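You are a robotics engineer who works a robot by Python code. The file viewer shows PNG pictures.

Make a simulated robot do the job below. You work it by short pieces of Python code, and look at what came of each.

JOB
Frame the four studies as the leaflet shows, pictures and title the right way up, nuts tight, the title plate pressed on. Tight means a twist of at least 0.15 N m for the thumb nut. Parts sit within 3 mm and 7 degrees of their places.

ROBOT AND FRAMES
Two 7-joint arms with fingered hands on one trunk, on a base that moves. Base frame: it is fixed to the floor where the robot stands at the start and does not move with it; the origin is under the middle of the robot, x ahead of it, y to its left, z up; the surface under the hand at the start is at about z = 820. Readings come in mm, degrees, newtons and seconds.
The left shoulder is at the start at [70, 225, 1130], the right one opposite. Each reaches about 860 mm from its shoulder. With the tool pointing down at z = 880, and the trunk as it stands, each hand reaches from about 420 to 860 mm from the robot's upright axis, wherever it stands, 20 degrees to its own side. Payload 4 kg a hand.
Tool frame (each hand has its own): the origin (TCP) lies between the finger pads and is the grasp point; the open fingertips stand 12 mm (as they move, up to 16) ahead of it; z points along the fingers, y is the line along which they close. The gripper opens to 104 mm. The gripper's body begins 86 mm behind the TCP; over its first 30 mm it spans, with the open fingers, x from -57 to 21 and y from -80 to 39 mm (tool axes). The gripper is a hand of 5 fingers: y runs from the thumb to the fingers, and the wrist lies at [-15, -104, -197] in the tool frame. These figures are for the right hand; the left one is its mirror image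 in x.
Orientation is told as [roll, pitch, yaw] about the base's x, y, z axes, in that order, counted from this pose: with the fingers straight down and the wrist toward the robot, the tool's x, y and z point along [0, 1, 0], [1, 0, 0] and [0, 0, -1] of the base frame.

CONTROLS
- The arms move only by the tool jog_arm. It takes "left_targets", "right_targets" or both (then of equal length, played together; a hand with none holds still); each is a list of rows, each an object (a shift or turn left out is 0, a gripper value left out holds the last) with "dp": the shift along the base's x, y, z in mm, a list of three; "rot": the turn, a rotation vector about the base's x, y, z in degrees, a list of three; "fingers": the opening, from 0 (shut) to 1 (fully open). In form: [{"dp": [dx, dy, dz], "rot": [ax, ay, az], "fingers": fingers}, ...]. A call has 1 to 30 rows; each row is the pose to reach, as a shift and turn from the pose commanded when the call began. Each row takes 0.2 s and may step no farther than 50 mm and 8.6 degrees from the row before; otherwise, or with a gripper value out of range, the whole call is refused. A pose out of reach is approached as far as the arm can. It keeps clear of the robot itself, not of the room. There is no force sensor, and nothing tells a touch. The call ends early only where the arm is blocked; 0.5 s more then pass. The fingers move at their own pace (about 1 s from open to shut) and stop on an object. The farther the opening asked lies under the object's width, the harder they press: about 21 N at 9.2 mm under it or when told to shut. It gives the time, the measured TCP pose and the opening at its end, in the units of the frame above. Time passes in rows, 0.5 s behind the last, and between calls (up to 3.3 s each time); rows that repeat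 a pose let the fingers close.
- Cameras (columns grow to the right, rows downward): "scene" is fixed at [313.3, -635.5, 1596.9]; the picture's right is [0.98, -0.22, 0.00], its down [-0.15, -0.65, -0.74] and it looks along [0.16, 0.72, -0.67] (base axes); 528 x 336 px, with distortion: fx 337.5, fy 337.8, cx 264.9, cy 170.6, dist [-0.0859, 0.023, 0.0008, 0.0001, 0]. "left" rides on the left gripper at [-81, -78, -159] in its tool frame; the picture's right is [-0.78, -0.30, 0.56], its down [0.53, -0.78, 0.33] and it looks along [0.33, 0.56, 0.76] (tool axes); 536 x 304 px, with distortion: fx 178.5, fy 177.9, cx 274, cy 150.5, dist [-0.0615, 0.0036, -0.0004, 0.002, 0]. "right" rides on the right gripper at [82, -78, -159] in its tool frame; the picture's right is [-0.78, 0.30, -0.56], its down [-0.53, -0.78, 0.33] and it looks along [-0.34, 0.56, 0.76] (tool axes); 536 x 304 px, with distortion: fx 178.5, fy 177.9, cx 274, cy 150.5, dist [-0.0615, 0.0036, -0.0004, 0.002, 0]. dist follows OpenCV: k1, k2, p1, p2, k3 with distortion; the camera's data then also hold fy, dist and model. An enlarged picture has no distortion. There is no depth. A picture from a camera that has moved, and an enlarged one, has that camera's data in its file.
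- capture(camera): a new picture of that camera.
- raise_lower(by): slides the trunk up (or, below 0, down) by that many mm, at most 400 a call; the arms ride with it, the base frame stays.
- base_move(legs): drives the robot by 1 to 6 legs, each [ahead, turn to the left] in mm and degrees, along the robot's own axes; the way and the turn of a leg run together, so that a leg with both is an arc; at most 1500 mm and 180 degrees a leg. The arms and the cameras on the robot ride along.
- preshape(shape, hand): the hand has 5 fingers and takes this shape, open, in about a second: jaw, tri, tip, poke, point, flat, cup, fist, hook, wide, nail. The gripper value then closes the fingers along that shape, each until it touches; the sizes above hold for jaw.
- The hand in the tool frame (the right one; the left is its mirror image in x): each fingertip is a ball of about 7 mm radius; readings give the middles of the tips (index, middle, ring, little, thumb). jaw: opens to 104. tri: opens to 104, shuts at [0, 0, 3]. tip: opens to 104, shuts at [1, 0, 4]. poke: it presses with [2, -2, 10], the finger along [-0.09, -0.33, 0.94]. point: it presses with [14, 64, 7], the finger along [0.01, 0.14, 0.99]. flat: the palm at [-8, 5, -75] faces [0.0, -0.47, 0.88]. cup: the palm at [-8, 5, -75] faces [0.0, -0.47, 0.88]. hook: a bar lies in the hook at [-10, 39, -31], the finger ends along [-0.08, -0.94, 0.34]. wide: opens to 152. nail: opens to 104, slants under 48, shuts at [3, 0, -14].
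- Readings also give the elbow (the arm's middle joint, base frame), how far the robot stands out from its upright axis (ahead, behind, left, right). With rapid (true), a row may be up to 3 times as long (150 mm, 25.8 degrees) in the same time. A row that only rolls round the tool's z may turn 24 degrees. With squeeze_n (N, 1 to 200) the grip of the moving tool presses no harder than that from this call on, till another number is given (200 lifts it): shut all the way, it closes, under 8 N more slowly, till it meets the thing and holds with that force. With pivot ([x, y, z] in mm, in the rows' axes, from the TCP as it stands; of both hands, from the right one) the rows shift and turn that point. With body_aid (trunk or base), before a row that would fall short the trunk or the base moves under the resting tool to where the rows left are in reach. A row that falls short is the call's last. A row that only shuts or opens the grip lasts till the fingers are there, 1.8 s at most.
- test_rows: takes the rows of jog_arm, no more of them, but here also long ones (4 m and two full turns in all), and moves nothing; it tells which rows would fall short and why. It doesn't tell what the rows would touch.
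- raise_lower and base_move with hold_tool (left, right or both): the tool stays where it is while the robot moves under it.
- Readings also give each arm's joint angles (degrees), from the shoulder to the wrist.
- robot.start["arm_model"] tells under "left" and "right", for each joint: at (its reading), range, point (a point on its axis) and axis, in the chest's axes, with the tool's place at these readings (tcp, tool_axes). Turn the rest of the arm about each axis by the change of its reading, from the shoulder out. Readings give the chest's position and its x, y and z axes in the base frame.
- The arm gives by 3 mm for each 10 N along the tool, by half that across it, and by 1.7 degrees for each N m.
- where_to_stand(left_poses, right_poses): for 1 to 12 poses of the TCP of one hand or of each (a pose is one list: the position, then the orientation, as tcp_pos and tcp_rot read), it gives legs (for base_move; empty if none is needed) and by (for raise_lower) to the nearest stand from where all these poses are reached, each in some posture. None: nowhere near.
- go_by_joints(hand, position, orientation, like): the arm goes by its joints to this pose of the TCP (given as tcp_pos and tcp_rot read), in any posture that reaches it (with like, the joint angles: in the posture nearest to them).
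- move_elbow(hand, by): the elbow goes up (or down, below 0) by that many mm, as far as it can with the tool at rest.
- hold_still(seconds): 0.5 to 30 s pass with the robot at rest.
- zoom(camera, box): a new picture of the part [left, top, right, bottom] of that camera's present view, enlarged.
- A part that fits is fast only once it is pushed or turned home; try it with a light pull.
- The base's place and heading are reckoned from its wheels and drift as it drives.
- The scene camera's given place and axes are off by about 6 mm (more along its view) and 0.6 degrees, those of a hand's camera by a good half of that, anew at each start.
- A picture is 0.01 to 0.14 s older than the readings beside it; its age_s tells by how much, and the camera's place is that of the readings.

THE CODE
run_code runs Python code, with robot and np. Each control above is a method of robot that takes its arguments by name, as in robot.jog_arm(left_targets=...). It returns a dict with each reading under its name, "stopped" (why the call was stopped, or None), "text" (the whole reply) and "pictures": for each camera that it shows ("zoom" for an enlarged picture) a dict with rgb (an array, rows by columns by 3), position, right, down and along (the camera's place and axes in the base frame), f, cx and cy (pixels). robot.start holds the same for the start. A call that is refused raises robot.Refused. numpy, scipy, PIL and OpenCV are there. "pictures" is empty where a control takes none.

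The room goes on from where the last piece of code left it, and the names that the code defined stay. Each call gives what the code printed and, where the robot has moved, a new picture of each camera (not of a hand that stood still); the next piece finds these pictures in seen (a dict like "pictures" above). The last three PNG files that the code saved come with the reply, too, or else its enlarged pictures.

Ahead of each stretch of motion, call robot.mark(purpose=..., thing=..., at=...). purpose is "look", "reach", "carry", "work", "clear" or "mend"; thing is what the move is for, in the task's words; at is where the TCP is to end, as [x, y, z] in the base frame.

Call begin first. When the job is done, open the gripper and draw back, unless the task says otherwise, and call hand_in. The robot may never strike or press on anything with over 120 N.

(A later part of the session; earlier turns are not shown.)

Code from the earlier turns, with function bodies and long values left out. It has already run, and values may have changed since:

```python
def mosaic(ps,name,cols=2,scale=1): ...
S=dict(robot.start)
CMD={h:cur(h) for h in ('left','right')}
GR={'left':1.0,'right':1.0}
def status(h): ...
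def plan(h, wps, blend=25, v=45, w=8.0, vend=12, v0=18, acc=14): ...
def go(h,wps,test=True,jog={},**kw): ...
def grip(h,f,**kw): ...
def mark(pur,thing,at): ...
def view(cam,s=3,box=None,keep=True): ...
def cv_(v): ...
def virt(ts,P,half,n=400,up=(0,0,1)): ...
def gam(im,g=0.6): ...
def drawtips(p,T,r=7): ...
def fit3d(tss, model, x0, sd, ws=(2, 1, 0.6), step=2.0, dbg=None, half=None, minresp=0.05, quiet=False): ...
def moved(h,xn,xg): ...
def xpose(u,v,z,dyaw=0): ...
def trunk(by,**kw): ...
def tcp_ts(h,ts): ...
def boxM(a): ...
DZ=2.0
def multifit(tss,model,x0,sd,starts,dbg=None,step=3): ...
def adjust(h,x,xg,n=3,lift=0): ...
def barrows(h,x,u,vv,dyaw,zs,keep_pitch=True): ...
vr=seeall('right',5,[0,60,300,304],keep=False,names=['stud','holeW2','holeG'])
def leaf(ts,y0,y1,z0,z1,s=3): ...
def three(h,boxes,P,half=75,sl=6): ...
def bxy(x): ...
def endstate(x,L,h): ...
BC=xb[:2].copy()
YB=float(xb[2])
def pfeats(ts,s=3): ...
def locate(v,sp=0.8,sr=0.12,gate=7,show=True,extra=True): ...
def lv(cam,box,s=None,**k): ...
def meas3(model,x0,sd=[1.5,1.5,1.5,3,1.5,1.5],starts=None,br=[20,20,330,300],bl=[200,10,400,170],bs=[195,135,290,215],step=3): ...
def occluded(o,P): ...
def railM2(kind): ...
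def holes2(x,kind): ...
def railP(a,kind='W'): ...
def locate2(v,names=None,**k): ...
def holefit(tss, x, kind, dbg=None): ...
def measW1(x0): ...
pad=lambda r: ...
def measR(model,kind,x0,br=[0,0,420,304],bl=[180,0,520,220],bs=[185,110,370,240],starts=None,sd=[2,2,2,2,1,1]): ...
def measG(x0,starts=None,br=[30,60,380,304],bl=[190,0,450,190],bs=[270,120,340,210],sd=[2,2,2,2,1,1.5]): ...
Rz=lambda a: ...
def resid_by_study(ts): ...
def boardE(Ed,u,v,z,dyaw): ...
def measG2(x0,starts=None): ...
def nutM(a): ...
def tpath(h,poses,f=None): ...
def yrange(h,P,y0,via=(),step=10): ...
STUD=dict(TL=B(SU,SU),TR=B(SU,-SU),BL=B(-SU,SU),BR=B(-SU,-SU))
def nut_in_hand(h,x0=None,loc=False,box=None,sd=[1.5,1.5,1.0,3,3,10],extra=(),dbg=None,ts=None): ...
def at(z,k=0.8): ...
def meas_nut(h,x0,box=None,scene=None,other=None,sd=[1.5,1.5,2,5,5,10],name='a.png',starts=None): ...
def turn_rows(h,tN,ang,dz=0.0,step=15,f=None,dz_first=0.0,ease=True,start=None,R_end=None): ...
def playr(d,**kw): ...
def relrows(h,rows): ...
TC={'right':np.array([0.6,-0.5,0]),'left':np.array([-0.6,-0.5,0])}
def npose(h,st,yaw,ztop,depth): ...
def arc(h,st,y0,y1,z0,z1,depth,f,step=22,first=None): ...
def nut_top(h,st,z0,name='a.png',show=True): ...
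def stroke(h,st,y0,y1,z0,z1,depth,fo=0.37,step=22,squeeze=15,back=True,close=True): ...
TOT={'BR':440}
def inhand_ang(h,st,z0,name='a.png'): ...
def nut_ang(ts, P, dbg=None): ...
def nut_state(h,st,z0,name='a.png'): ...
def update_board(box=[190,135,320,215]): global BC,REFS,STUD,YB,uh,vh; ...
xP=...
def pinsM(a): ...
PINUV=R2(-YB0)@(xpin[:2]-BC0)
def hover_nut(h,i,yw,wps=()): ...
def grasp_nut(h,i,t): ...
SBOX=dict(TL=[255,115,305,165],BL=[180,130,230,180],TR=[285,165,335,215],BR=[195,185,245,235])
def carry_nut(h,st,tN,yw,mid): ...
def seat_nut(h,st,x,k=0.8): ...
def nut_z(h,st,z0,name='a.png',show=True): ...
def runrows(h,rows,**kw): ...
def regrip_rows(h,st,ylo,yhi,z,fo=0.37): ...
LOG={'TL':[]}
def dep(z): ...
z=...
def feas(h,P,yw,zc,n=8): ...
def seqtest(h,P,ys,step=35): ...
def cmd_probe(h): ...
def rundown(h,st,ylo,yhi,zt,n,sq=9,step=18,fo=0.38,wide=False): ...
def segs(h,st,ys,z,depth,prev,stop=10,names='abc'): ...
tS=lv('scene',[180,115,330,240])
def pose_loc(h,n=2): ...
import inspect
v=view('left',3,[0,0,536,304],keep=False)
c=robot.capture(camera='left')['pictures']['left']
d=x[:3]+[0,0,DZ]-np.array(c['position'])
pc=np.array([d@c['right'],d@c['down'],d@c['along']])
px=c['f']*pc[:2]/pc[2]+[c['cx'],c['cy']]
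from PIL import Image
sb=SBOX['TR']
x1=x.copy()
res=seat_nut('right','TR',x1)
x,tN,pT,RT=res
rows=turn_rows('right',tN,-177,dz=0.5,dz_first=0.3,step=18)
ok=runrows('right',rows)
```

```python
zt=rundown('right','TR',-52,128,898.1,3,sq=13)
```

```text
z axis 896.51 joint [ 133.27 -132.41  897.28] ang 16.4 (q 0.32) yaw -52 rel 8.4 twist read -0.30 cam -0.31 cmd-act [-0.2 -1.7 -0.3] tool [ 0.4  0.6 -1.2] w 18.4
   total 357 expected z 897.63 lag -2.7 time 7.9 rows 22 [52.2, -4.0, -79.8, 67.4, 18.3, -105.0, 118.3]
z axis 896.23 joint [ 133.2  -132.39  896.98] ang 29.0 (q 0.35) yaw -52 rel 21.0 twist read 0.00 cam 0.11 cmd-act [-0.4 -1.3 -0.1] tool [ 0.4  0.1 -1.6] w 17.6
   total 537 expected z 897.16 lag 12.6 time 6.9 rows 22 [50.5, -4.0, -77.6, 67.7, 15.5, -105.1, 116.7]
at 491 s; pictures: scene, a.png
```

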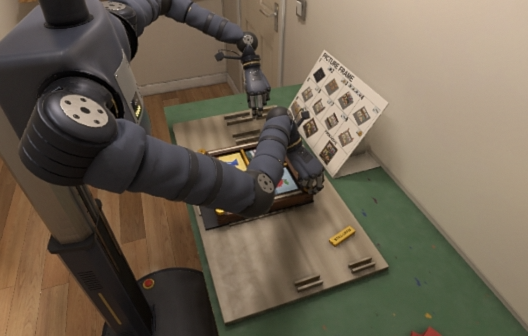

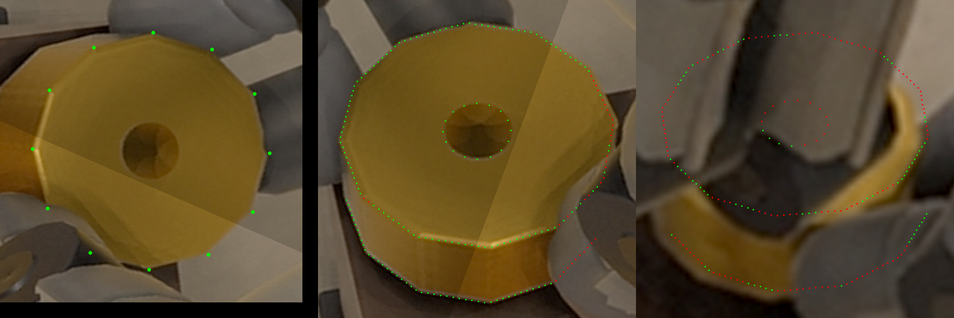

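```python
zt=897.0
for _ in range(3):
    zt=rundown('right','TR',-52,128,zt,1,sq=13)
    m=LOG['TR'][-1]
    if abs(m['zj']-zt)>0.9 or np.linalg.norm(m['off'][:2])>3.5: break
```

```text
z axis 895.96 joint [ 133.05 -132.62  896.29] ang 4.8 (q 0.36) yaw -52 rel 26.8 twist read -0.10 cam 0.10 cmd-act [-0.8 -0.2 -0.5] tool [ 0.5 -0.9 -1.2] w 17.8
   total 717 expected z 896.53 lag 5.8 time 7.0 rows 22 [50.3, -3.8, -77.2, 68.0, 15.1, -105.4, 116.5]
z axis 895.30 joint [ 133.13 -132.38  896.03] ang 7.7 (q 0.40) yaw -52 rel 29.7 twist read -0.10 cam 0.15 cmd-act [-0.1  0.8  0.1] tool [ 1.9 -1.4 -1.9] w 17.3
   total 897 expected z 896.06 lag 2.9 time 6.9 rows 22 [49.8, -3.8, -76.7, 67.9, 14.5, -105.2, 116.0]
z axis 895.00 joint [ 133.23 -132.39  895.73] ang 5.2 (q 0.35) yaw -52 rel 27.2 twist read -0.10 cam 0.04 cmd-act [-0.5  1.4 -0.2] tool [ 2.  -2.1 -1.8] w 16.9
   total 1077 expected z 895.60 lag -2.5 time 6.8 rows 22 [50.7, -3.7, -78.1, 67.7, 15.9, -105.0, 117.0]
at 512 s; pictures: scene, right, a.png
```

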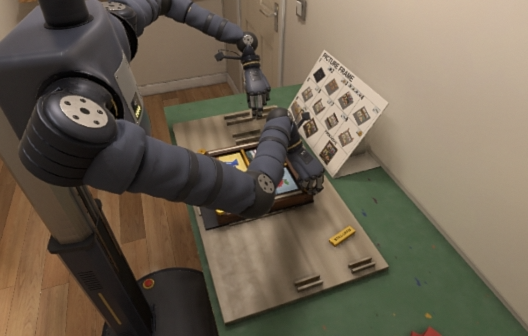

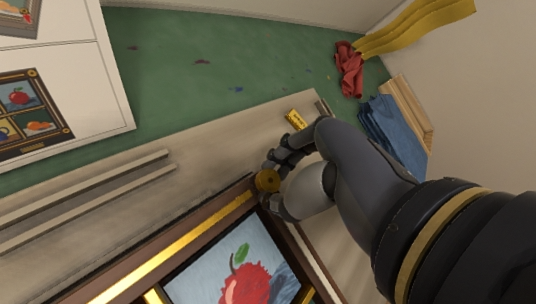

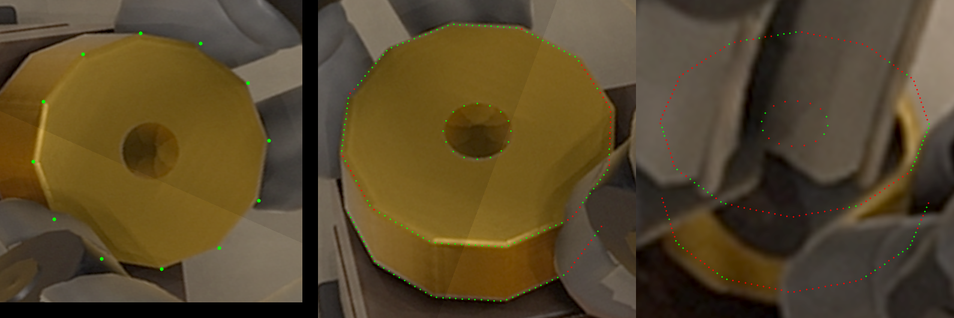

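```python
print(S['right_fingertips'],S['right_grip_width'])
for m in LOG['TR']: print({k:np.round(v,2) for k,v in m.items()})
for m in LOG['TL']: print('TL',{k:np.round(v,2) for k,v in m.items()})
for m in LOG['BL']: print('BL',{k:np.round(v,2) for k,v in m.items()})
v=view('right',5,[200,110,340,250],keep=False);ts=cv_(v);pT,RT=tcp_ts('right',ts)
mosaic([drawtips(virt(ts,[*STUD['TR'][:2],890],40,600),np.array(S['right_fingertips'])@RT.T+pT-[0,0,DZ])],'a.png',1,1)
```

```text
[[8.9, 13.0, 4.9], [-9.6, 12.2, 3.2], [-24.6, -3.9, -66.9], [-38.3, -4.2, -70.3], [-0.7, -19.8, 2.1]] 16.9
{'z': np.float64(897.45), 'zj': np.float64(897.98), 'a': np.float32(19.04), 'rel': np.float64(11.04), 'off': array([ 0.16, -1.19, -2.67])}
{'z': np.float64(896.51), 'zj': np.float64(897.28), 'a': np.float32(16.36), 'rel': np.float64(8.36), 'off': array([-0.19, -1.66, -0.34])}
{'z': np.float64(896.23), 'zj': np.float64(896.98), 'a': np.float32(29.0), 'rel': np.float64(21.0), 'off': array([-0.38, -1.33, -0.1 ])}
{'z': np.float64(895.96), 'zj': np.float64(896.29), 'a': np.float32(4.78), 'rel': np.float64(26.78), 'off': array([-0.82, -0.23, -0.5 ])}
{'z': np.float64(895.3), 'zj': np.float64(896.03), 'a': np.float32(7.68), 'rel': np.float64(29.68), 'off': array([-0.07,  0.76,  0.07])}
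{'z': np.float64(895.0), 'zj': np.float64(895.73), 'a': np.float32(5.17), 'rel': np.float64(27.17), 'off': array([-0.51,  1.36, -0.19])}
TL {'z': np.float64(896.55), 'zj': np.float64(896.78), 'a': np.float32(11.53), 'rel': np.float64(1.53), 'off': array([ 1.24,  0.4 , -1.66])}
TL {'z': np.float64(896.09), 'zj': np.float64(896.15), 'a': np.float32(3.44), 'rel': np.float64(23.44), 'off': array([ 1.24,  1.56, -1.  ])}
TL {'z': np.float64(895.56), 'zj': np.float64(895.39), 'a': np.float32(24.89), 'rel': np.float64(14.89), 'off': array([ 2.13,  1.09, -0.79])}
TL {'z': np.float64(894.85), 'zj': np.float64(894.83), 'a': np.float32(26.07), 'rel': np.float64(16.07), 'off': array([ 2.37,  3.15, -0.42])}
BL {'z': np.float64(898.62), 'zj': np.float64(898.22), 'a': np.float32(8.88), 'rel': np.float64(8.9), 'off': array([-1.71,  1.26, -1.5 ])}
BL {'z': np.float64(897.95), 'zj': np.float64(897.95), 'a': np.float32(20.89), 'rel': np.float64(20.89), 'off': array([ 3.37,  0.7 , -0.65])}
BL {'z': np.float64(897.26), 'zj': np.float64(897.73), 'a': np.float32(27.66), 'rel': np.float64(27.66), 'off': array([ 9.9 , -0.13, -0.36])}
BL {'z': np.float64(896.32), 'zj': np.float64(895.41), 'a': np.float32(19.91), 'rel': np.float64(19.91), 'off': array([-8.93, -4.64,  0.05])}
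BL {'z': np.float64(896.07), 'zj': np.float64(895.55), 'a': np.float32(28.95), 'rel': np.float64(0.95), 'off': array([-1.14,  0.9 , -0.17])}
BL {'z': np.float64(895.71), 'zj': np.float64(895.02), 'a': np.float32(10.23), 'rel': np.float64(12.23), 'off': array([-1.  ,  0.36, -0.4 ])}
BL {'z': np.float64(895.27), 'zj': np.float64(894.83), 'a': np.float32(21.06), 'rel': np.float64(23.06), 'off': array([-0.06, -0.48, -0.29])}
at 512 s; pictures: a.png
```

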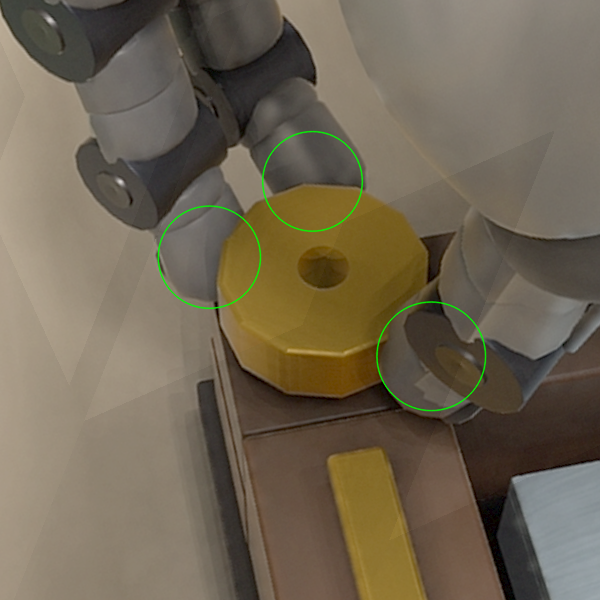

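```python
zt=895.5
rows=regrip_rows('right','TR',-52,128,zt,0.40)+arc('right','TR',128,38,zt,zt-0.25,dep(zt-0.25),0,18)
mark('work','thumb nut',rows[-1][0])
ok=runrows('right',rows,squeeze_n=14);TOT['TR']+=90;zt-=0.25
m=nut_z('right','TR',zt,'a.png');print('lag',(m['a']-(LOG['TR'][-1]['a']-90)+8)%30-8, S['right_fingertips'])
```

```text
z axis 895.52 joint [ 133.42 -131.81  895.14] ang 7.0 (q 0.47) yaw 38 rel 29.0 twist read 0.00 cam 0.61 cmd-act [-1.5 -1.3 -0.4] tool [ 1.1 -1.  -1. ] w 18.1
lag 1.863945 [[8.9, 15.3, 3.8], [-8.8, 12.8, 2.6], [-25.4, -4.8, -65.5], [-37.0, -6.3, -69.7], [-2.1, -19.7, 2.6]]
at 518 s; pictures: scene, right, a.png
```

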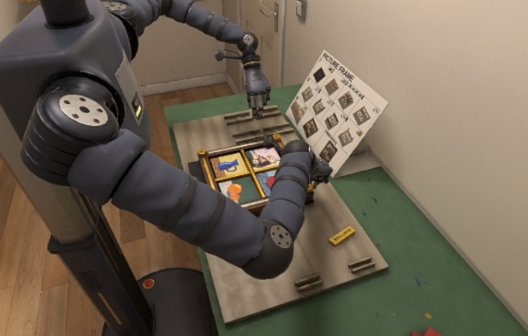

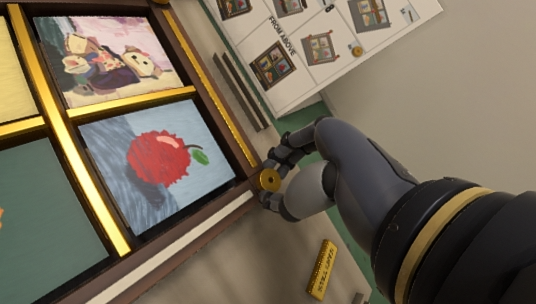

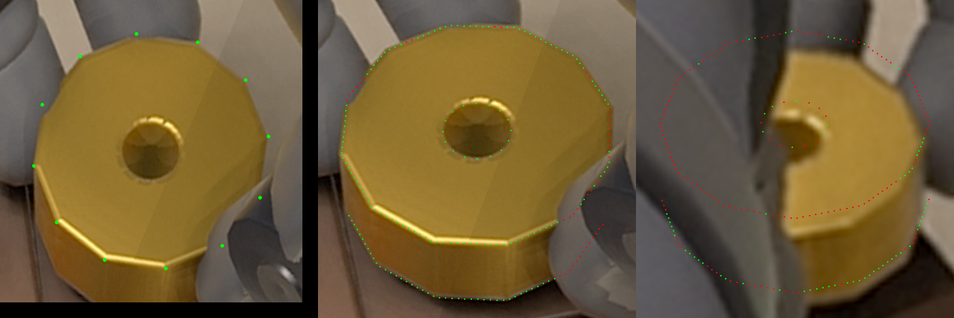

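```python
prev,yb,zt=segs('right','TR',[38,-52],zt,dep(895.0),m)
print(S['right_fingertips'],TOT)
```

```text
z axis 894.44 joint [ 133.02 -132.71  894.6 ] ang 5.1 (q 0.32) yaw -52 rel 27.1 twist read -0.10 cam 0.07 cmd-act [-0.2 -0.2 -0.4] tool [ 1.  -0.4 -0.5] w 18.4
   part 38 -52 lag -2.0
[[8.9, 15.3, 3.8], [-8.8, 12.8, 2.6], [-25.4, -4.8, -65.5], [-37.0, -6.3, -69.7], [-1.3, -19.2, 3.3]] {'BR': 1608, 'TL': 1645, 'BL': 1535, 'TR': 1257}
at 520 s; pictures: scene, right, a.png
```

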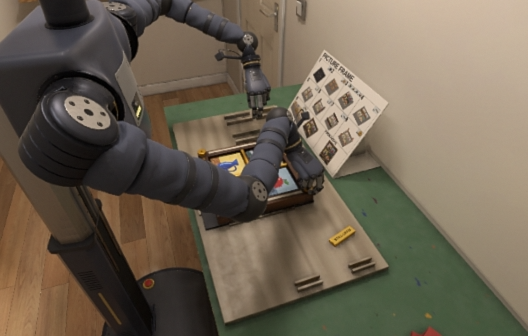

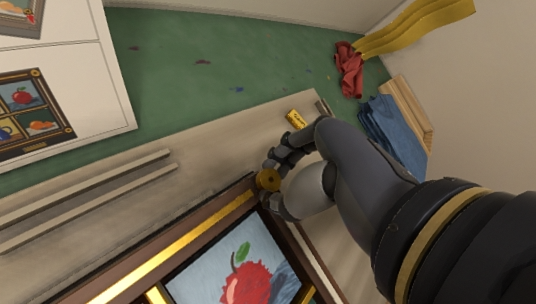

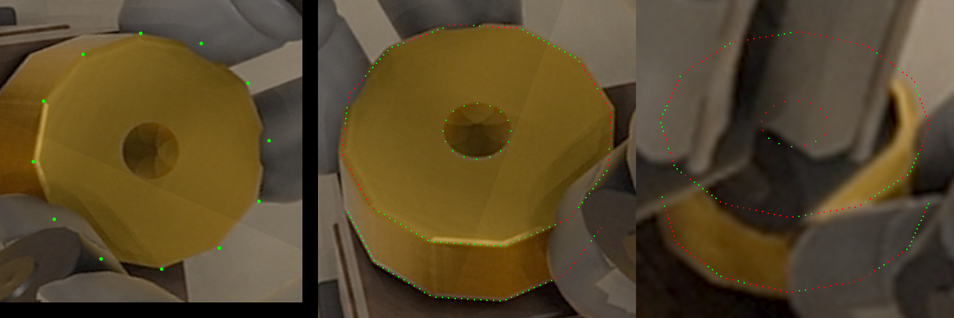

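```python
zt=894.6
rows=regrip_rows('right','TR',-52,128,zt,0.39)+arc('right','TR',128,78,zt,zt-0.12,dep(zt-0.12),0,17)
mark('work','thumb nut',rows[-1][0])
ok=runrows('right',rows,squeeze_n=200);TOT['TR']+=50;zt-=0.12
m=nut_z('right','TR',zt,'a.png');print('lag',(m['a']-(prev['a']-50)+8)%30-8, S['right_fingertips'])
```

```text
z axis 896.13 joint [ 132.79 -132.06  895.8 ] ang 20.2 (q 0.49) yaw 78 rel 2.2 twist read 0.10 cam 0.50 cmd-act [-2.  -1.9 -0.1] tool [ 2.2 -1.7 -2. ] w 15.9
lag 5.0830383 [[8.8, 14.1, 4.0], [-9.3, 11.7, 3.0], [-25.7, -6.4, -62.7], [-35.6, -8.2, -68.7], [-3.6, -19.6, 2.2]]
at 525 s; pictures: scene, right, a.png
```

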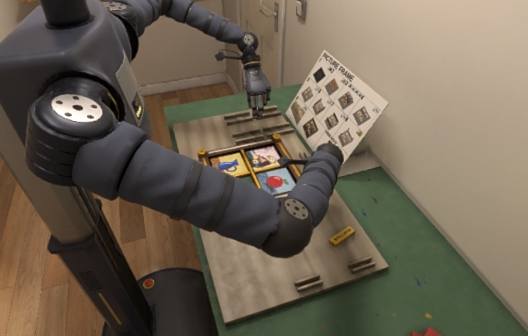

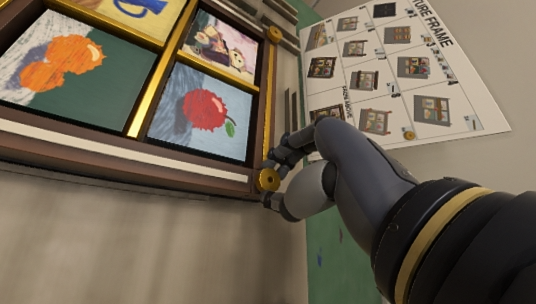

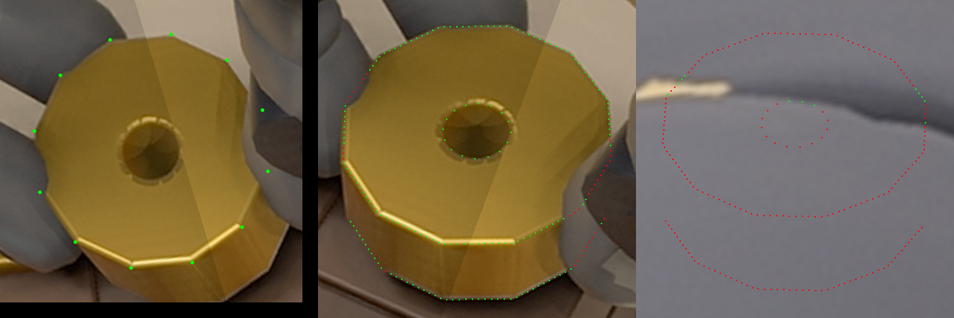

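```python
prev,yb,zt=segs('right','TR',[78,53,8,-37],zt,4.2,m,stop=7)
print(S['right_fingertips'],TOT,yb)
```

```text
z axis 895.33 joint [ 132.66 -131.83  895.73] ang 23.5 (q 0.46) yaw 53 rel 0.5 twist read 0.00 cam 0.42 cmd-act [-2.8 -0.8  0.1] tool [ 3.1 -1.8 -2.1] w 14.8
   part 78 53 lag -1.7
z axis 894.18 joint [ 133.62 -132.44  893.74] ang 9.5 (q 0.49) yaw 8 rel 1.5 twist read -0.10 cam 0.34 cmd-act [-1.7  0.7 -0.2] tool [ 2.1 -1.   0. ] w 14.8
   part 53 8 lag 1.0
z axis 893.69 joint [ 133.19 -132.72  893.84] ang 25.0 (q 0.48) yaw -37 rel 2.0 twist read -0.20 cam 0.04 cmd-act [0.6 1.5 0.2] tool [ 2.9 -0.7 -0.6] w 15.2
   part 8 -37 lag 0.5
[[10.5, 14.1, 4.5], [-9.3, 11.7, 3.0], [-24.4, -3.7, -65.2], [-37.1, -6.0, -70.3], [-1.4, -18.4, 2.4]] {'BR': 1608, 'TL': 1645, 'BL': 1535, 'TR': 1422} -37
at 528 s; pictures: scene, right, a.png, b.png, c.png
```

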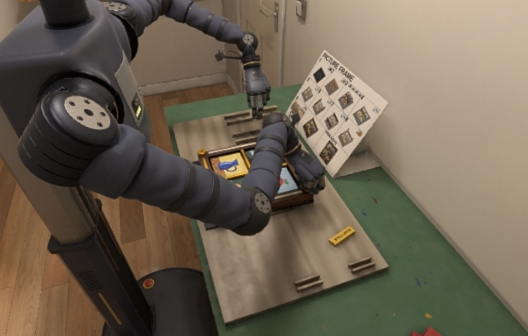

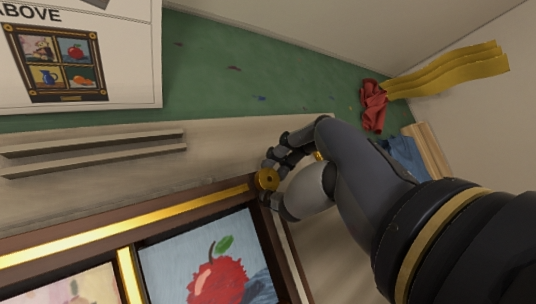

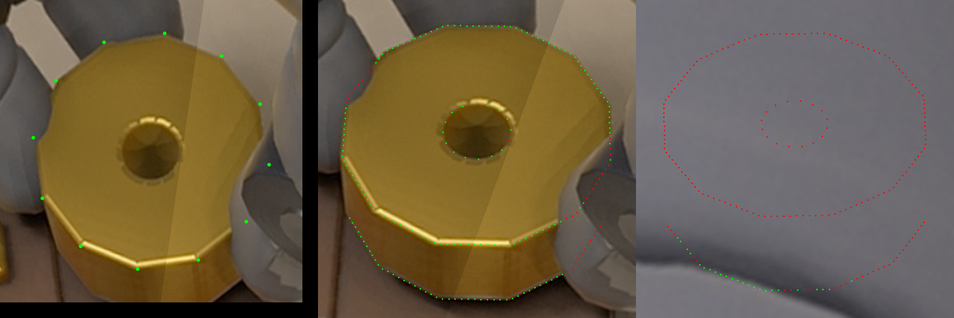

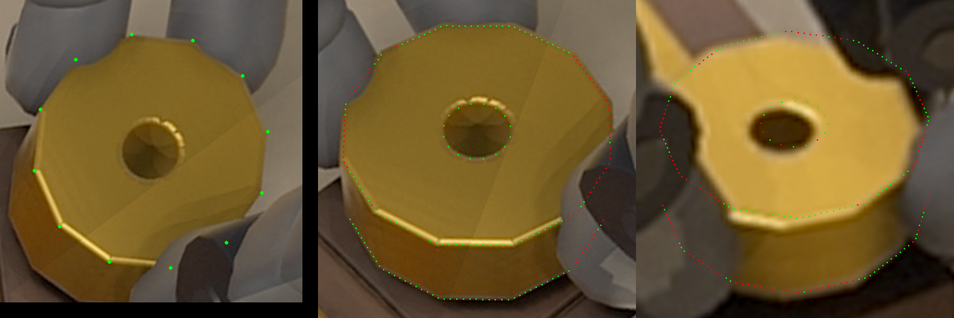

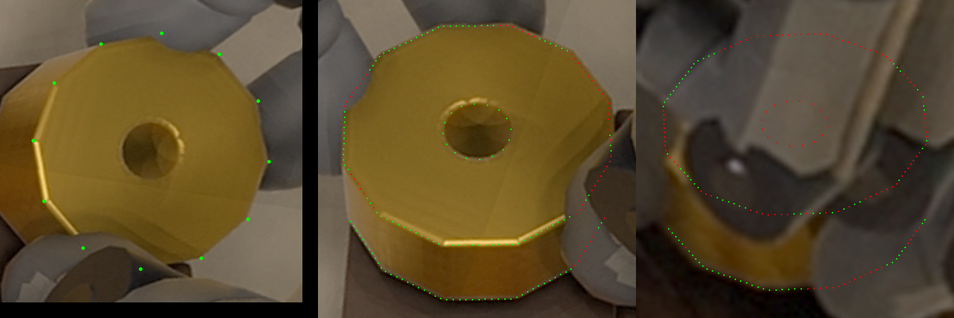

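```python
zt=894.0
rows=regrip_rows('right','TR',-37,98,zt,0.39)+arc('right','TR',98,53,zt,zt-0.1,3.9,0,17)
mark('work','thumb nut',rows[-1][0])
ok=runrows('right',rows,squeeze_n=200);TOT['TR']+=45;zt-=0.1
m=nut_z('right','TR',zt,'a.png');lag=(m['a']-(prev['a']-45)+8)%30-8;print('lag',lag, S['right_fingertips'])
```

```text
z axis 895.08 joint [ 132.82 -131.83  895.15] ang 10.6 (q 0.58) yaw 53 rel 17.6 twist read -0.30 cam 0.14 cmd-act [-7.   5.   1.2] tool [ 9.8  0.4 -2.9] w 10.2
lag 0.6207199 [[8.8, 18.0, 3.1], [-11.5, -3.3, 0.7], [-25.0, -3.7, -65.9], [-37.3, -4.8, -69.9], [-5.3, -9.1, 0.9]]
at 535 s; pictures: scene, right, a.png
```

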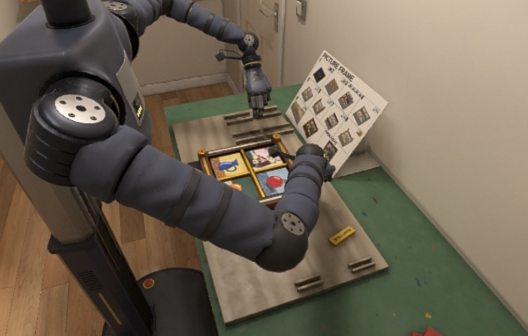

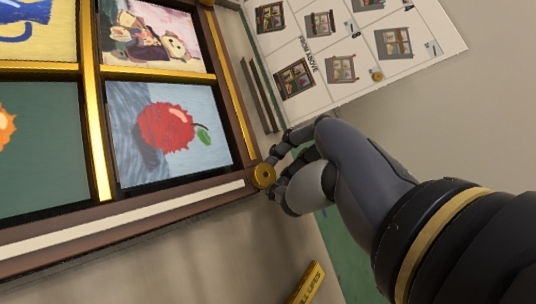

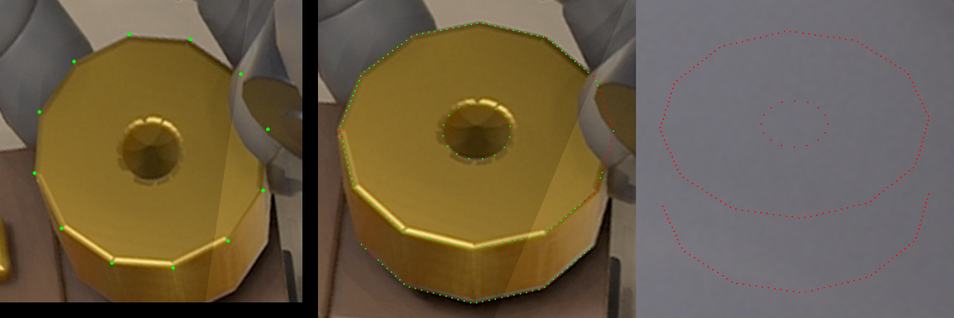

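```python
TC['right']=np.array([-0.2,-0.5,0.])
zt=894.0
P0,R0c=CMD['right']
rows=[(P0,R0c,0.46)]+arc('right','TR',53,-3,zt,zt,4.0,0.40,23.5,first=(P0,R0c))
mark('mend','thumb nut',rows[-1][0])
ok=runrows('right',rows,squeeze_n=200)
m0=nut_z('right','TR',zt,'a.png');print(S['right_fingertips'])
update_board()
```

```text
z axis 893.69 joint [ 133.18 -132.6   893.79] ang 10.8 (q 0.62) yaw -3 rel 13.8 twist read -0.10 cam 0.14 cmd-act [-3.2  3.6  0.8] tool [ 3.8 -3.3 -1.2] w 40.0
[[8.5, 28.0, 4.6], [-9.1, 27.6, 4.3], [-25.2, -6.4, -56.0], [-36.9, -8.4, -62.7], [-6.9, -27.7, 2.1]]
board moved [-0.84 -0.66 -0.35] 540 res 0.18
at 537 s; pictures: scene, right, a.png
```

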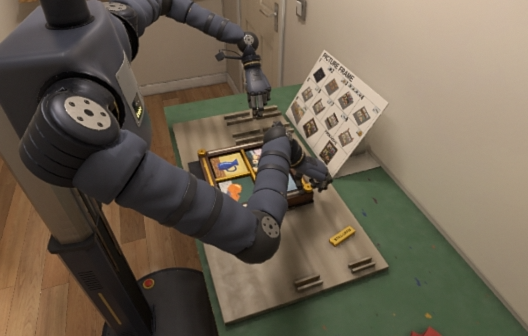

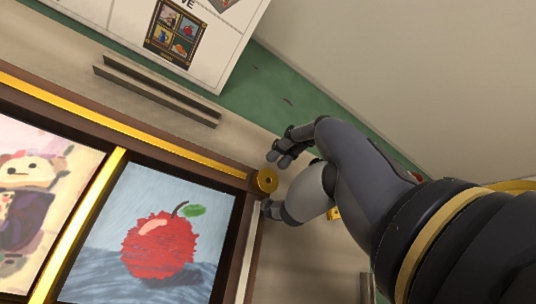

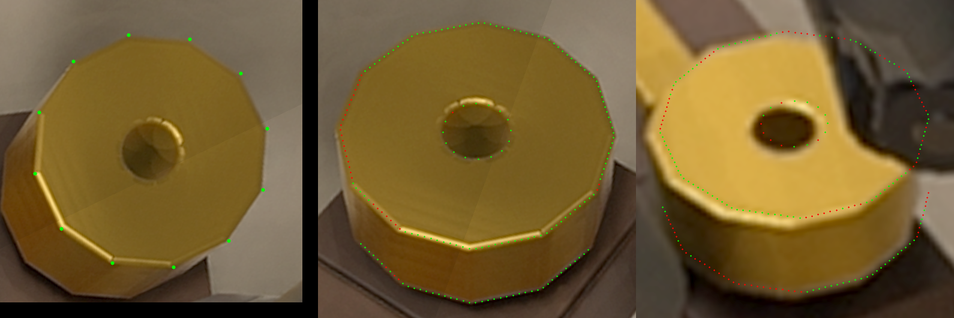

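```python
P0,R0c=CMD['right']
def np_(y,dz): 
    p,R=npose('right','TR',y,894.0,4.0);return p+[0,0,dz],R
rows=[(P0+[0,0,4],R0c,0.40),(*np_(-9,5),0.39),(*np_(-17,3),0.37),(*np_(-18,0),0.36)]
mark('mend','thumb nut',rows[-1][0])
ok=runrows('right',rows,squeeze_n=200)
m0=nut_z('right','TR',zt,'a.png');print(S['right_fingertips'])
update_board()
```

```text
z axis 893.38 joint [ 133.04 -132.12  894.36] ang 10.3 (q 0.61) yaw -18 rel 28.3 twist read -0.30 cam -0.27 cmd-act [0.1 0.  0.5] tool [ 0.9 -0.3 -1.3] w 37.4
[[9.3, 25.0, 3.4], [-8.6, 24.9, 3.9], [-24.9, -7.3, -54.9], [-36.2, -7.7, -61.0], [-0.6, -26.1, 3.0]]
board moved [-0.05 -0.06 -0.06] 426 res 0.16
at 539 s; pictures: scene, right, a.png
```

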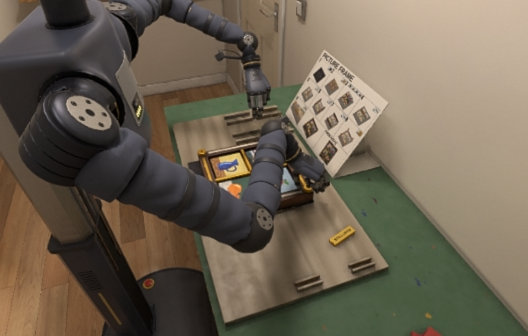

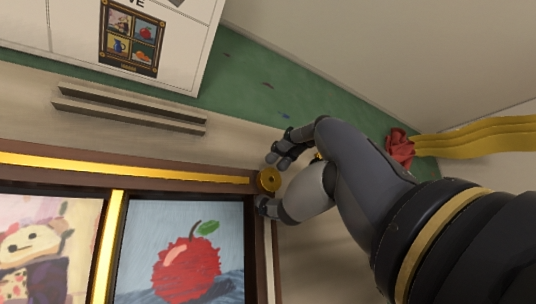

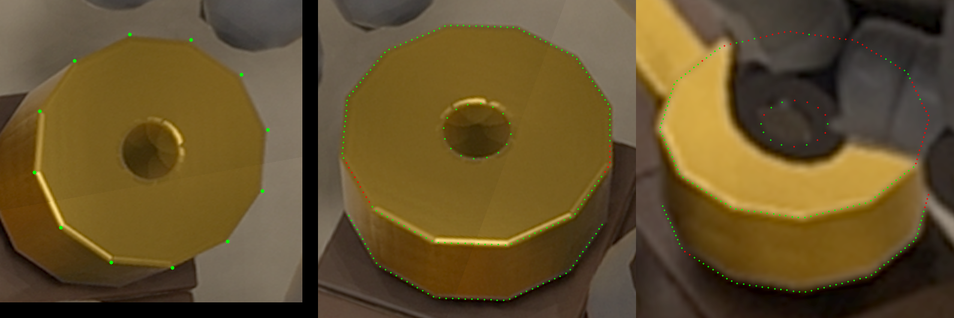

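```python
p,R=npose('right','TR',-18,894.0,4.3)
rows=[(p,R,0)]+arc('right','TR',-18,-42,894.0,893.95,4.3,0,13)
mark('work','thumb nut',rows[-1][0])
ok=runrows('right',rows,squeeze_n=200);TOT['TR']+=24
m=nut_z('right','TR',zt,'a.png');print('nut turned',(m0['a']-m['a']+3)%30-3,S['right_fingertips'])
```

```text
z axis 893.60 joint [ 133.14 -132.11  894.78] ang 25.2 (q 0.39) yaw -42 rel 7.2 twist read 0.10 cam -0.01 cmd-act [-0.  -0.7  0.9] tool [ 0.4 -0.3 -2.5] w 18.6
nut turned 15.060444 [[10.1, 13.4, 4.0], [-10.1, 14.5, 2.6], [-25.0, -6.6, -61.7], [-35.5, -7.9, -67.5], [-1.2, -19.1, 2.9]]
at 541 s; pictures: scene, right, a.png
```

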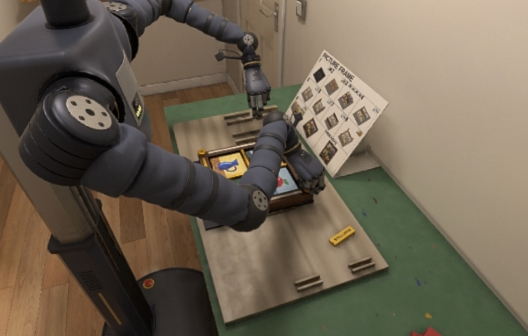

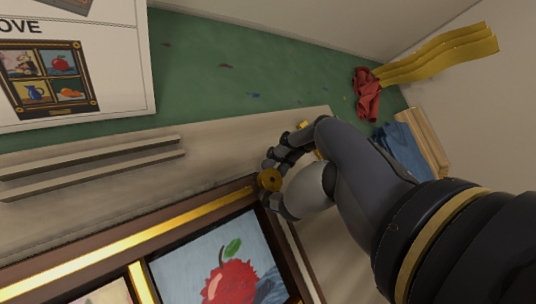

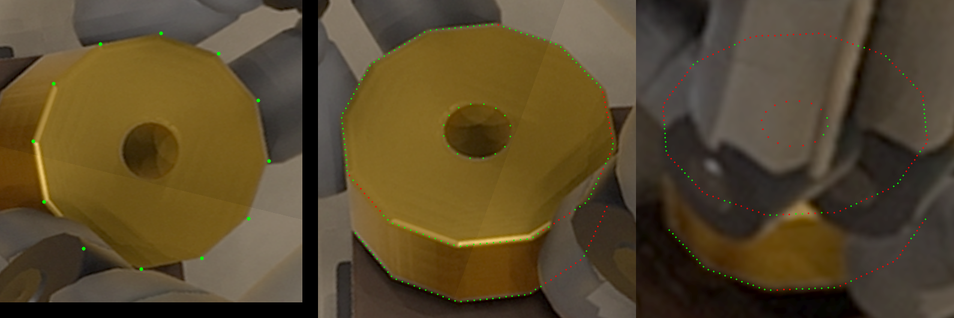

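```python
prev,yb,zt=segs('right','TR',[-42,-59],893.95,4.3,m,stop=7)
print(S['right_fingertips'],TOT,yb)
```

```text
z axis 893.77 joint [ 133.19 -132.4   894.49] ang 12.4 (q 0.29) yaw -59 rel 11.4 twist read 0.10 cam 0.08 cmd-act [-0.3 -1.1  0.6] tool [-0.2  0.  -2. ] w 17.6
   part -42 -59 lag 4.2
[[10.1, 13.4, 4.0], [-10.1, 14.5, 2.6], [-25.0, -4.6, -66.2], [-37.0, -6.2, -70.7], [-1.9, -17.2, 1.9]] {'BR': 1608, 'TL': 1645, 'BL': 1535, 'TR': 1508} -59
at 542 s; pictures: scene, right, a.png
```

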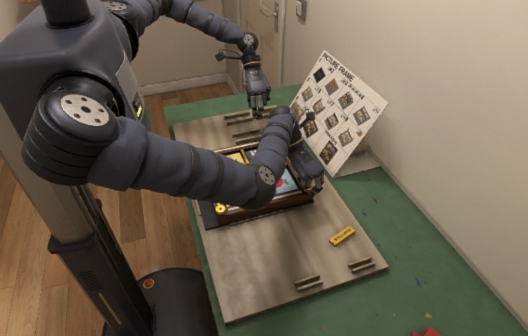

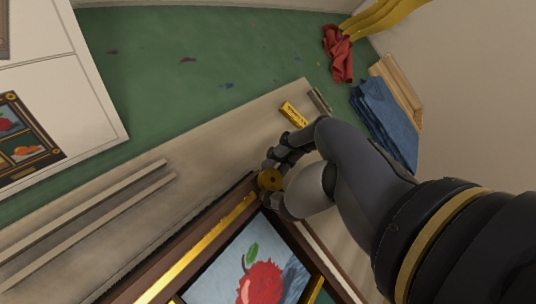

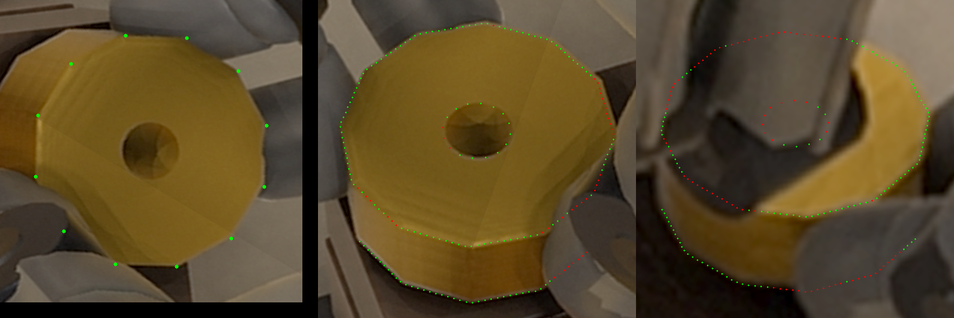

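```python
zt=893.9
P0,R0c=CMD['right']
rows=[(P0,R0c,0.37)]+arc('right','TR',-59,-17,zt,zt,4.2,0.36,23.5,first=(P0,R0c))
rows+=[(rows[-1][0],rows[-1][1],0)]+arc('right','TR',-17,-37,zt,zt-0.05,4.2,0,13)
mark('work','thumb nut',rows[-1][0])
ok=runrows('right',rows,squeeze_n=200);TOT['TR']+=20
m=nut_z('right','TR',zt,'a.png');print('nut turned',(prev['a']-m['a']+3)%30-3,S['right_fingertips'])
```

```text
z axis 893.54 joint [ 133.08 -132.21  894.51] ang 13.9 (q 0.41) yaw -37 rel 20.9 twist read 0.10 cam -0.01 cmd-act [-0.4 -1.4  0.3] tool [-0.6 -0.1 -1.7] w 17.1
nut turned -1.4873428 [[10.1, 13.4, 4.0], [-7.1, 14.9, 4.3], [-24.5, -5.8, -64.3], [-35.6, -7.4, -70.0], [-5.0, -18.1, 1.3]]
at 546 s; pictures: scene, right, a.png
```

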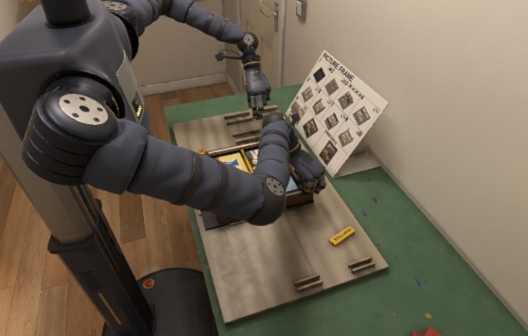

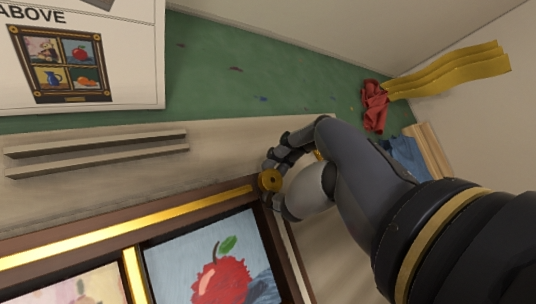

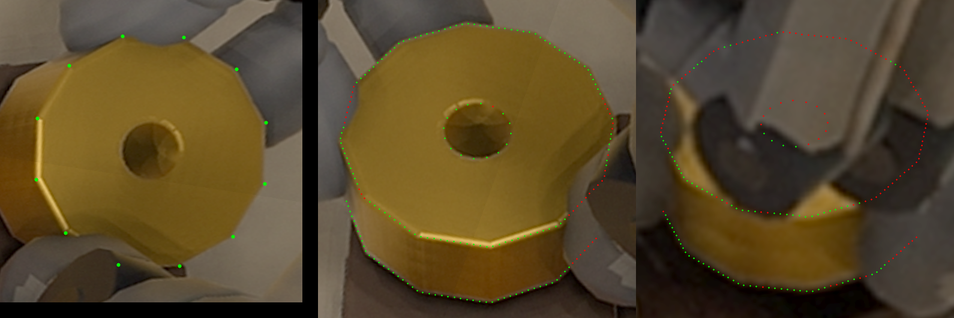

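```python
prev=m
rows=arc('right','TR',-37,-58,zt-0.05,zt-0.1,4.2,0,13)
ok=runrows('right',rows,squeeze_n=200);TOT['TR']+=21
m=nut_z('right','TR',zt,'a.png');print('nut turned',(prev['a']-m['a']+3)%30-3,S['right_fingertips'])
```

```text
z axis 893.70 joint [ 133.06 -132.65  893.88] ang 13.3 (q 0.35) yaw -58 rel 11.3 twist read 0.20 cam -0.04 cmd-act [4.8 3.2 0.4] tool [ 6.3 -0.8 -1.2] w 14.7
nut turned 0.5746002 [[8.8, 15.0, 3.7], [-7.9, 8.8, 2.3], [-24.4, -3.6, -64.6], [-36.7, -5.4, -69.5], [-3.6, -17.0, 2.2]]
at 547 s; pictures: scene, right, a.png
```

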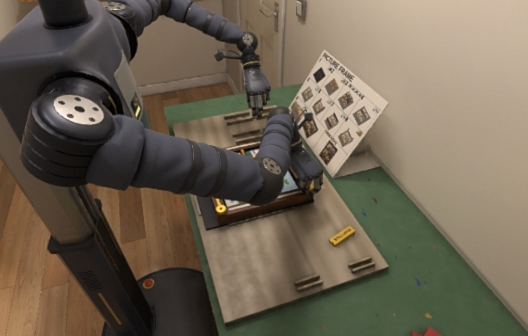

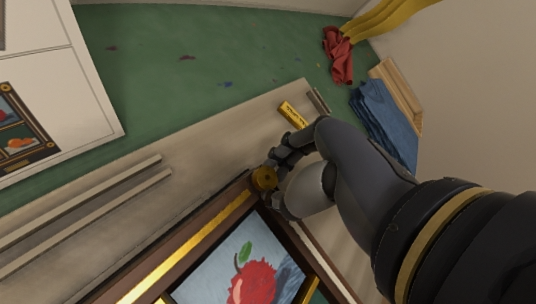

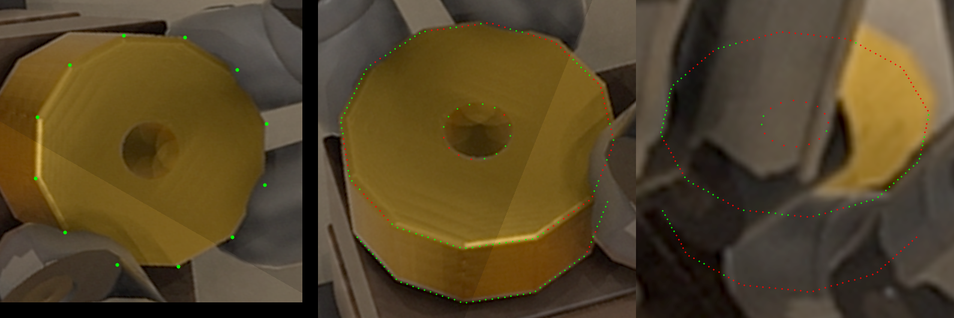

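```python
P0,R0c=CMD['right']
PR=[420,-360,1040]
mark('clear','thumb nut',PR)
rows=[(P0,R0c,0.44)]
CM=dict(CMD);g0=GR['right'];GR['right']=0.44
rows+=plan('right',[(P0+[0,0,45],None,0.44,22),([540,-120,1010],-25,0.44),(PR,20,0.44)],blend=20,v0=8)
GR['right']=g0
print(len(rows));print(runrows('right',rows));status('right')
update_board();print(BC,YB,xP,PINUV)
```

```text
15
True
right t 551.4 pos [417.9, -358.7, 1041.9] rot [0.2, -0.2, 19.8] w 45.8 | cmd [ 420. -360. 1040.] [ 0.  0. 20.] | q [67.0, 104.7, -91.1, 135.2, 63.2, -33.8, 22.1] chest 1324.2 stopped None
board moved [ 0.96 -0.01  0.4 ] 1162 res 0.15
[443.59872051 141.69057434] 7.186716545727211 [ 644.86892958 -129.41972158  848.23606623    0.            0.           24.25821582   79.16267523   23.24001658   11.96275046] [-167.05099917    0.20886057]
at 551 s; pictures: scene, right, 6815_zoom.png, 6816_zoom.png, 6817_zoom.png
```

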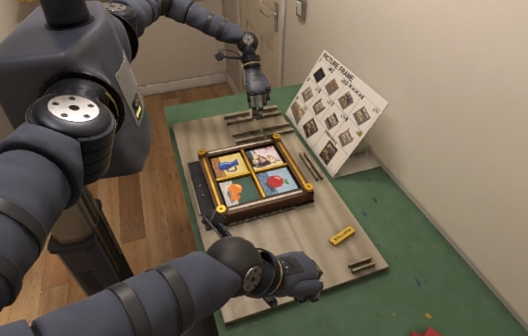

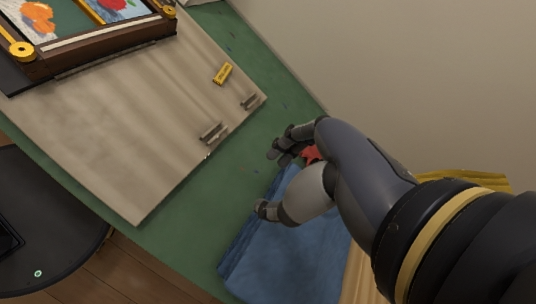

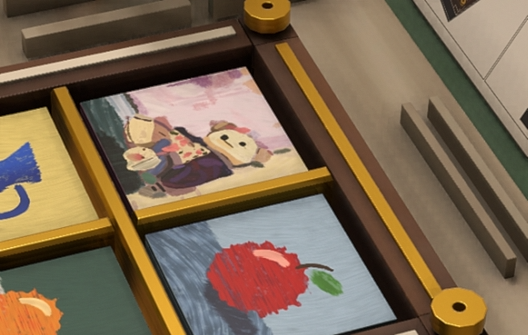

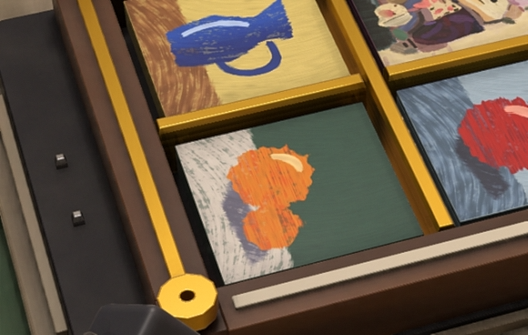

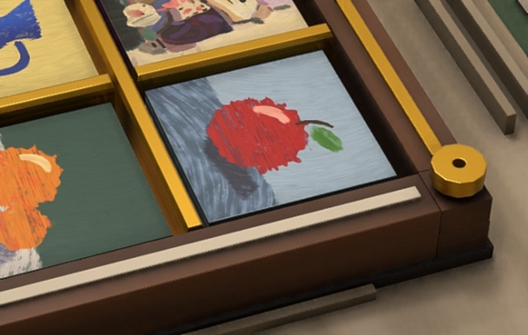

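```python
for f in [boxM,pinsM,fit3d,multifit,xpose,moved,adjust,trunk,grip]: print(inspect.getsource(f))
tS=lv('scene',[320,215,365,255]);vr=view('right',4,[0,0,300,200],keep=False);tR=locate(vr)
z=view('right',6,[200,55,245,95],keep=False);z['e']=vr['e'];tz=cv_(z)
mosaic([gam(virt(tS,xP[:3],60,500)['rgb']),gam(virt(tz,xP[:3],60,500)['rgb'])],'a.png',2,1)
```

```text
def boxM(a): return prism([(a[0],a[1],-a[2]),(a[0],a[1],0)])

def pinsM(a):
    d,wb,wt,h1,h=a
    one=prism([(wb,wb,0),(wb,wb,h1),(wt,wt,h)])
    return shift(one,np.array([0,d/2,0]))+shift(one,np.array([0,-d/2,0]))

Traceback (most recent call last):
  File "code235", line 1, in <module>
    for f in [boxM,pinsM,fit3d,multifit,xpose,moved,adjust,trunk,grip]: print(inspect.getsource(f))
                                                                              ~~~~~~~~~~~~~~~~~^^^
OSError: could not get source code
at 551 s; pictures: none, as the robot has not moved
```

```python
tS=lv('scene',[320,215,365,255]);vr=view('right',4,[0,0,300,200],keep=False);tR=locate(vr)
z=view('right',6,[200,55,245,95],keep=False);z['e']=vr['e'];tz=cv_(z)
mosaic([gam(virt(tS,xP[:3],60,500)['rgb']),gam(virt(tz,xP[:3],60,500)['rgb'])],'a.png',2,1)
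```

```text
locate right 900 inl 744 med 0.18 e [-1.52  1.35 -0.45 -0.01  0.12  0.13]
at 551 s; pictures: a.png
```

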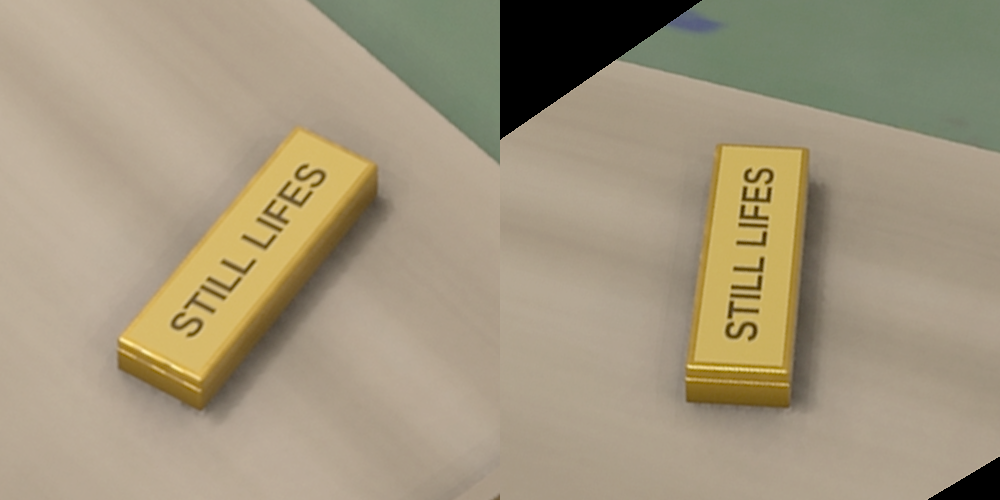

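```python
dbg=[]
x=fit3d([tS,tz],boxM,xP,[2,2,1,0,0,2,1,1,.5],ws=(2,1,.6),dbg=dbg);print(x.round(2))
mosaic(dbg,'a.png',2,1)
xP2=x.copy()
print(S['left_joint angles'],CMD['left'][0],S['chest_pos'] if 'chest_pos' in S else [k for k in S])
for z_ in (990,1010,1040):
    print(z_,tpath('left',[([540,200,z_],-50),([600,20,z_],-10),([*xP[:2],z_],24.3)]))
```

```text
fit [ 644.31 -130.24  849.34    0.      0.     24.12   79.12   23.34   11.85] sd [0.14 0.14 0.23 0.09 0.19 0.09 0.22] inl [(198, 210), (143, 152)]
[ 644.31 -130.24  849.34    0.      0.     24.12   79.12   23.34   11.85]
[78.6, 76.8, -103.7, 97.1, 125.1, -53.9, -82.5] [487.89343822 349.59845036 975.        ] ['stopped', 'text', 't', 'left_tcp_pos', 'left_tcp_rot', 'left_grip_width', 'left_shape', 'left_fingertips', 'left_joint angles', 'left_elbow', 'right_tcp_pos', 'right_tcp_rot', 'right_grip_width', 'right_shape', 'right_fingertips', 'right_joint angles', 'right_elbow', 'trunk travel left (down, up)', 'robot x, y, heading', 'stands out', 'chest position', 'chest axes', 'pictures', 'arm_model', "left joints allow a turn about the tool's z of", 'left hand out of reach, approached as far as the arm can', "right joints allow a turn about the tool's z of"]
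990 (None, None)
1010 (None, None)
1040 (None, None)
at 551 s; pictures: scene, a.png
```

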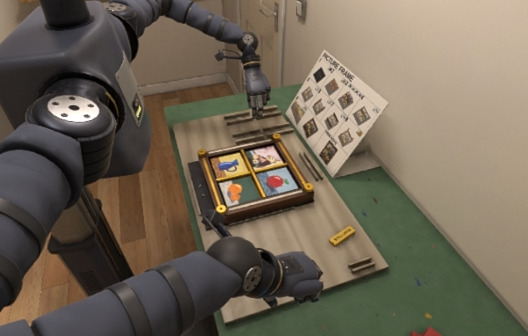

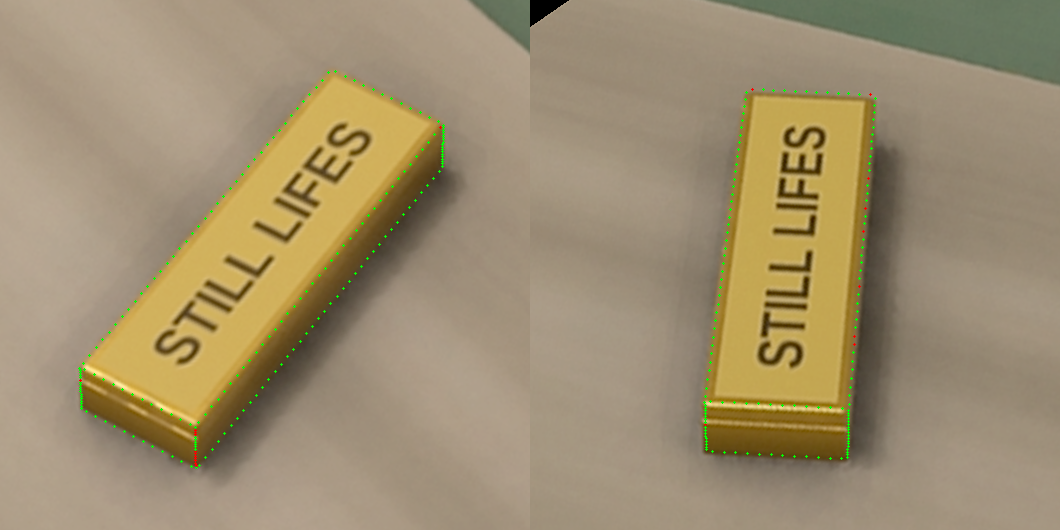

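```python
xP[:2]=(xP[:2]+xP2[:2])/2;xP[5]=24.2
G=[xP[0],xP[1],848]
mark('reach','title plate',G)
r=go('left',[([540,140,1000],-35,0.7),([xP[0],xP[1],995],24.2,0.92)],blend=40,v0=14,vend=10)
if r is not None and not r['bad']:
    r=trunk(-100);status('left');status('right');print(S['left_fingertips'],S['left_grip_width'])
v=view('left',4,[150,60,400,280],keep=False);ts=cv_(v);pT,RT=tcp_ts('left',ts)
mosaic([drawtips(virt(ts,[*xP[:2],860],80,700),np.array(S['left_fingertips'])@RT.T+pT-[0,0,DZ])],'a.png',1,1)
```

```text
left t 555.1 pos [642.8, -132.6, 995.9] rot [-0.2, -0.2, 24.4] w 96.5 | cmd [ 644.6 -129.8  995. ] [ 0.   0.  24.2] | q [72.8, -13.6, -91.0, 58.0, 37.4, -89.2, 99.4] chest 1326.1 stopped None
left t 556.9 pos [643.9, -131.4, 897.7] rot [-0.2, -0.2, 24.3] w 96.5 | cmd [ 644.6 -129.8  895. ] [ 0.   0.  24.2] | q [72.7, -13.6, -91.1, 57.9, 37.2, -89.0, 99.3] chest 1230.1 stopped None
right t 556.9 pos [417.6, -359.9, 941.1] rot [0.1, -0.1, 19.7] w 45.8 | cmd [ 420. -360.  940.] [ 0.  0. 20.] | q [68.8, 104.5, -93.0, 134.9, 62.9, -34.1, 21.9] chest 1230.1 stopped None
[[-9.5, 54.4, 4.4], [8.9, 54.2, 4.5], [25.3, -7.8, -54.9], [35.7, -9.1, -60.7], [-0.2, -55.0, 2.5]] 96.5
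at 557 s; pictures: scene, right, left, a.png
```

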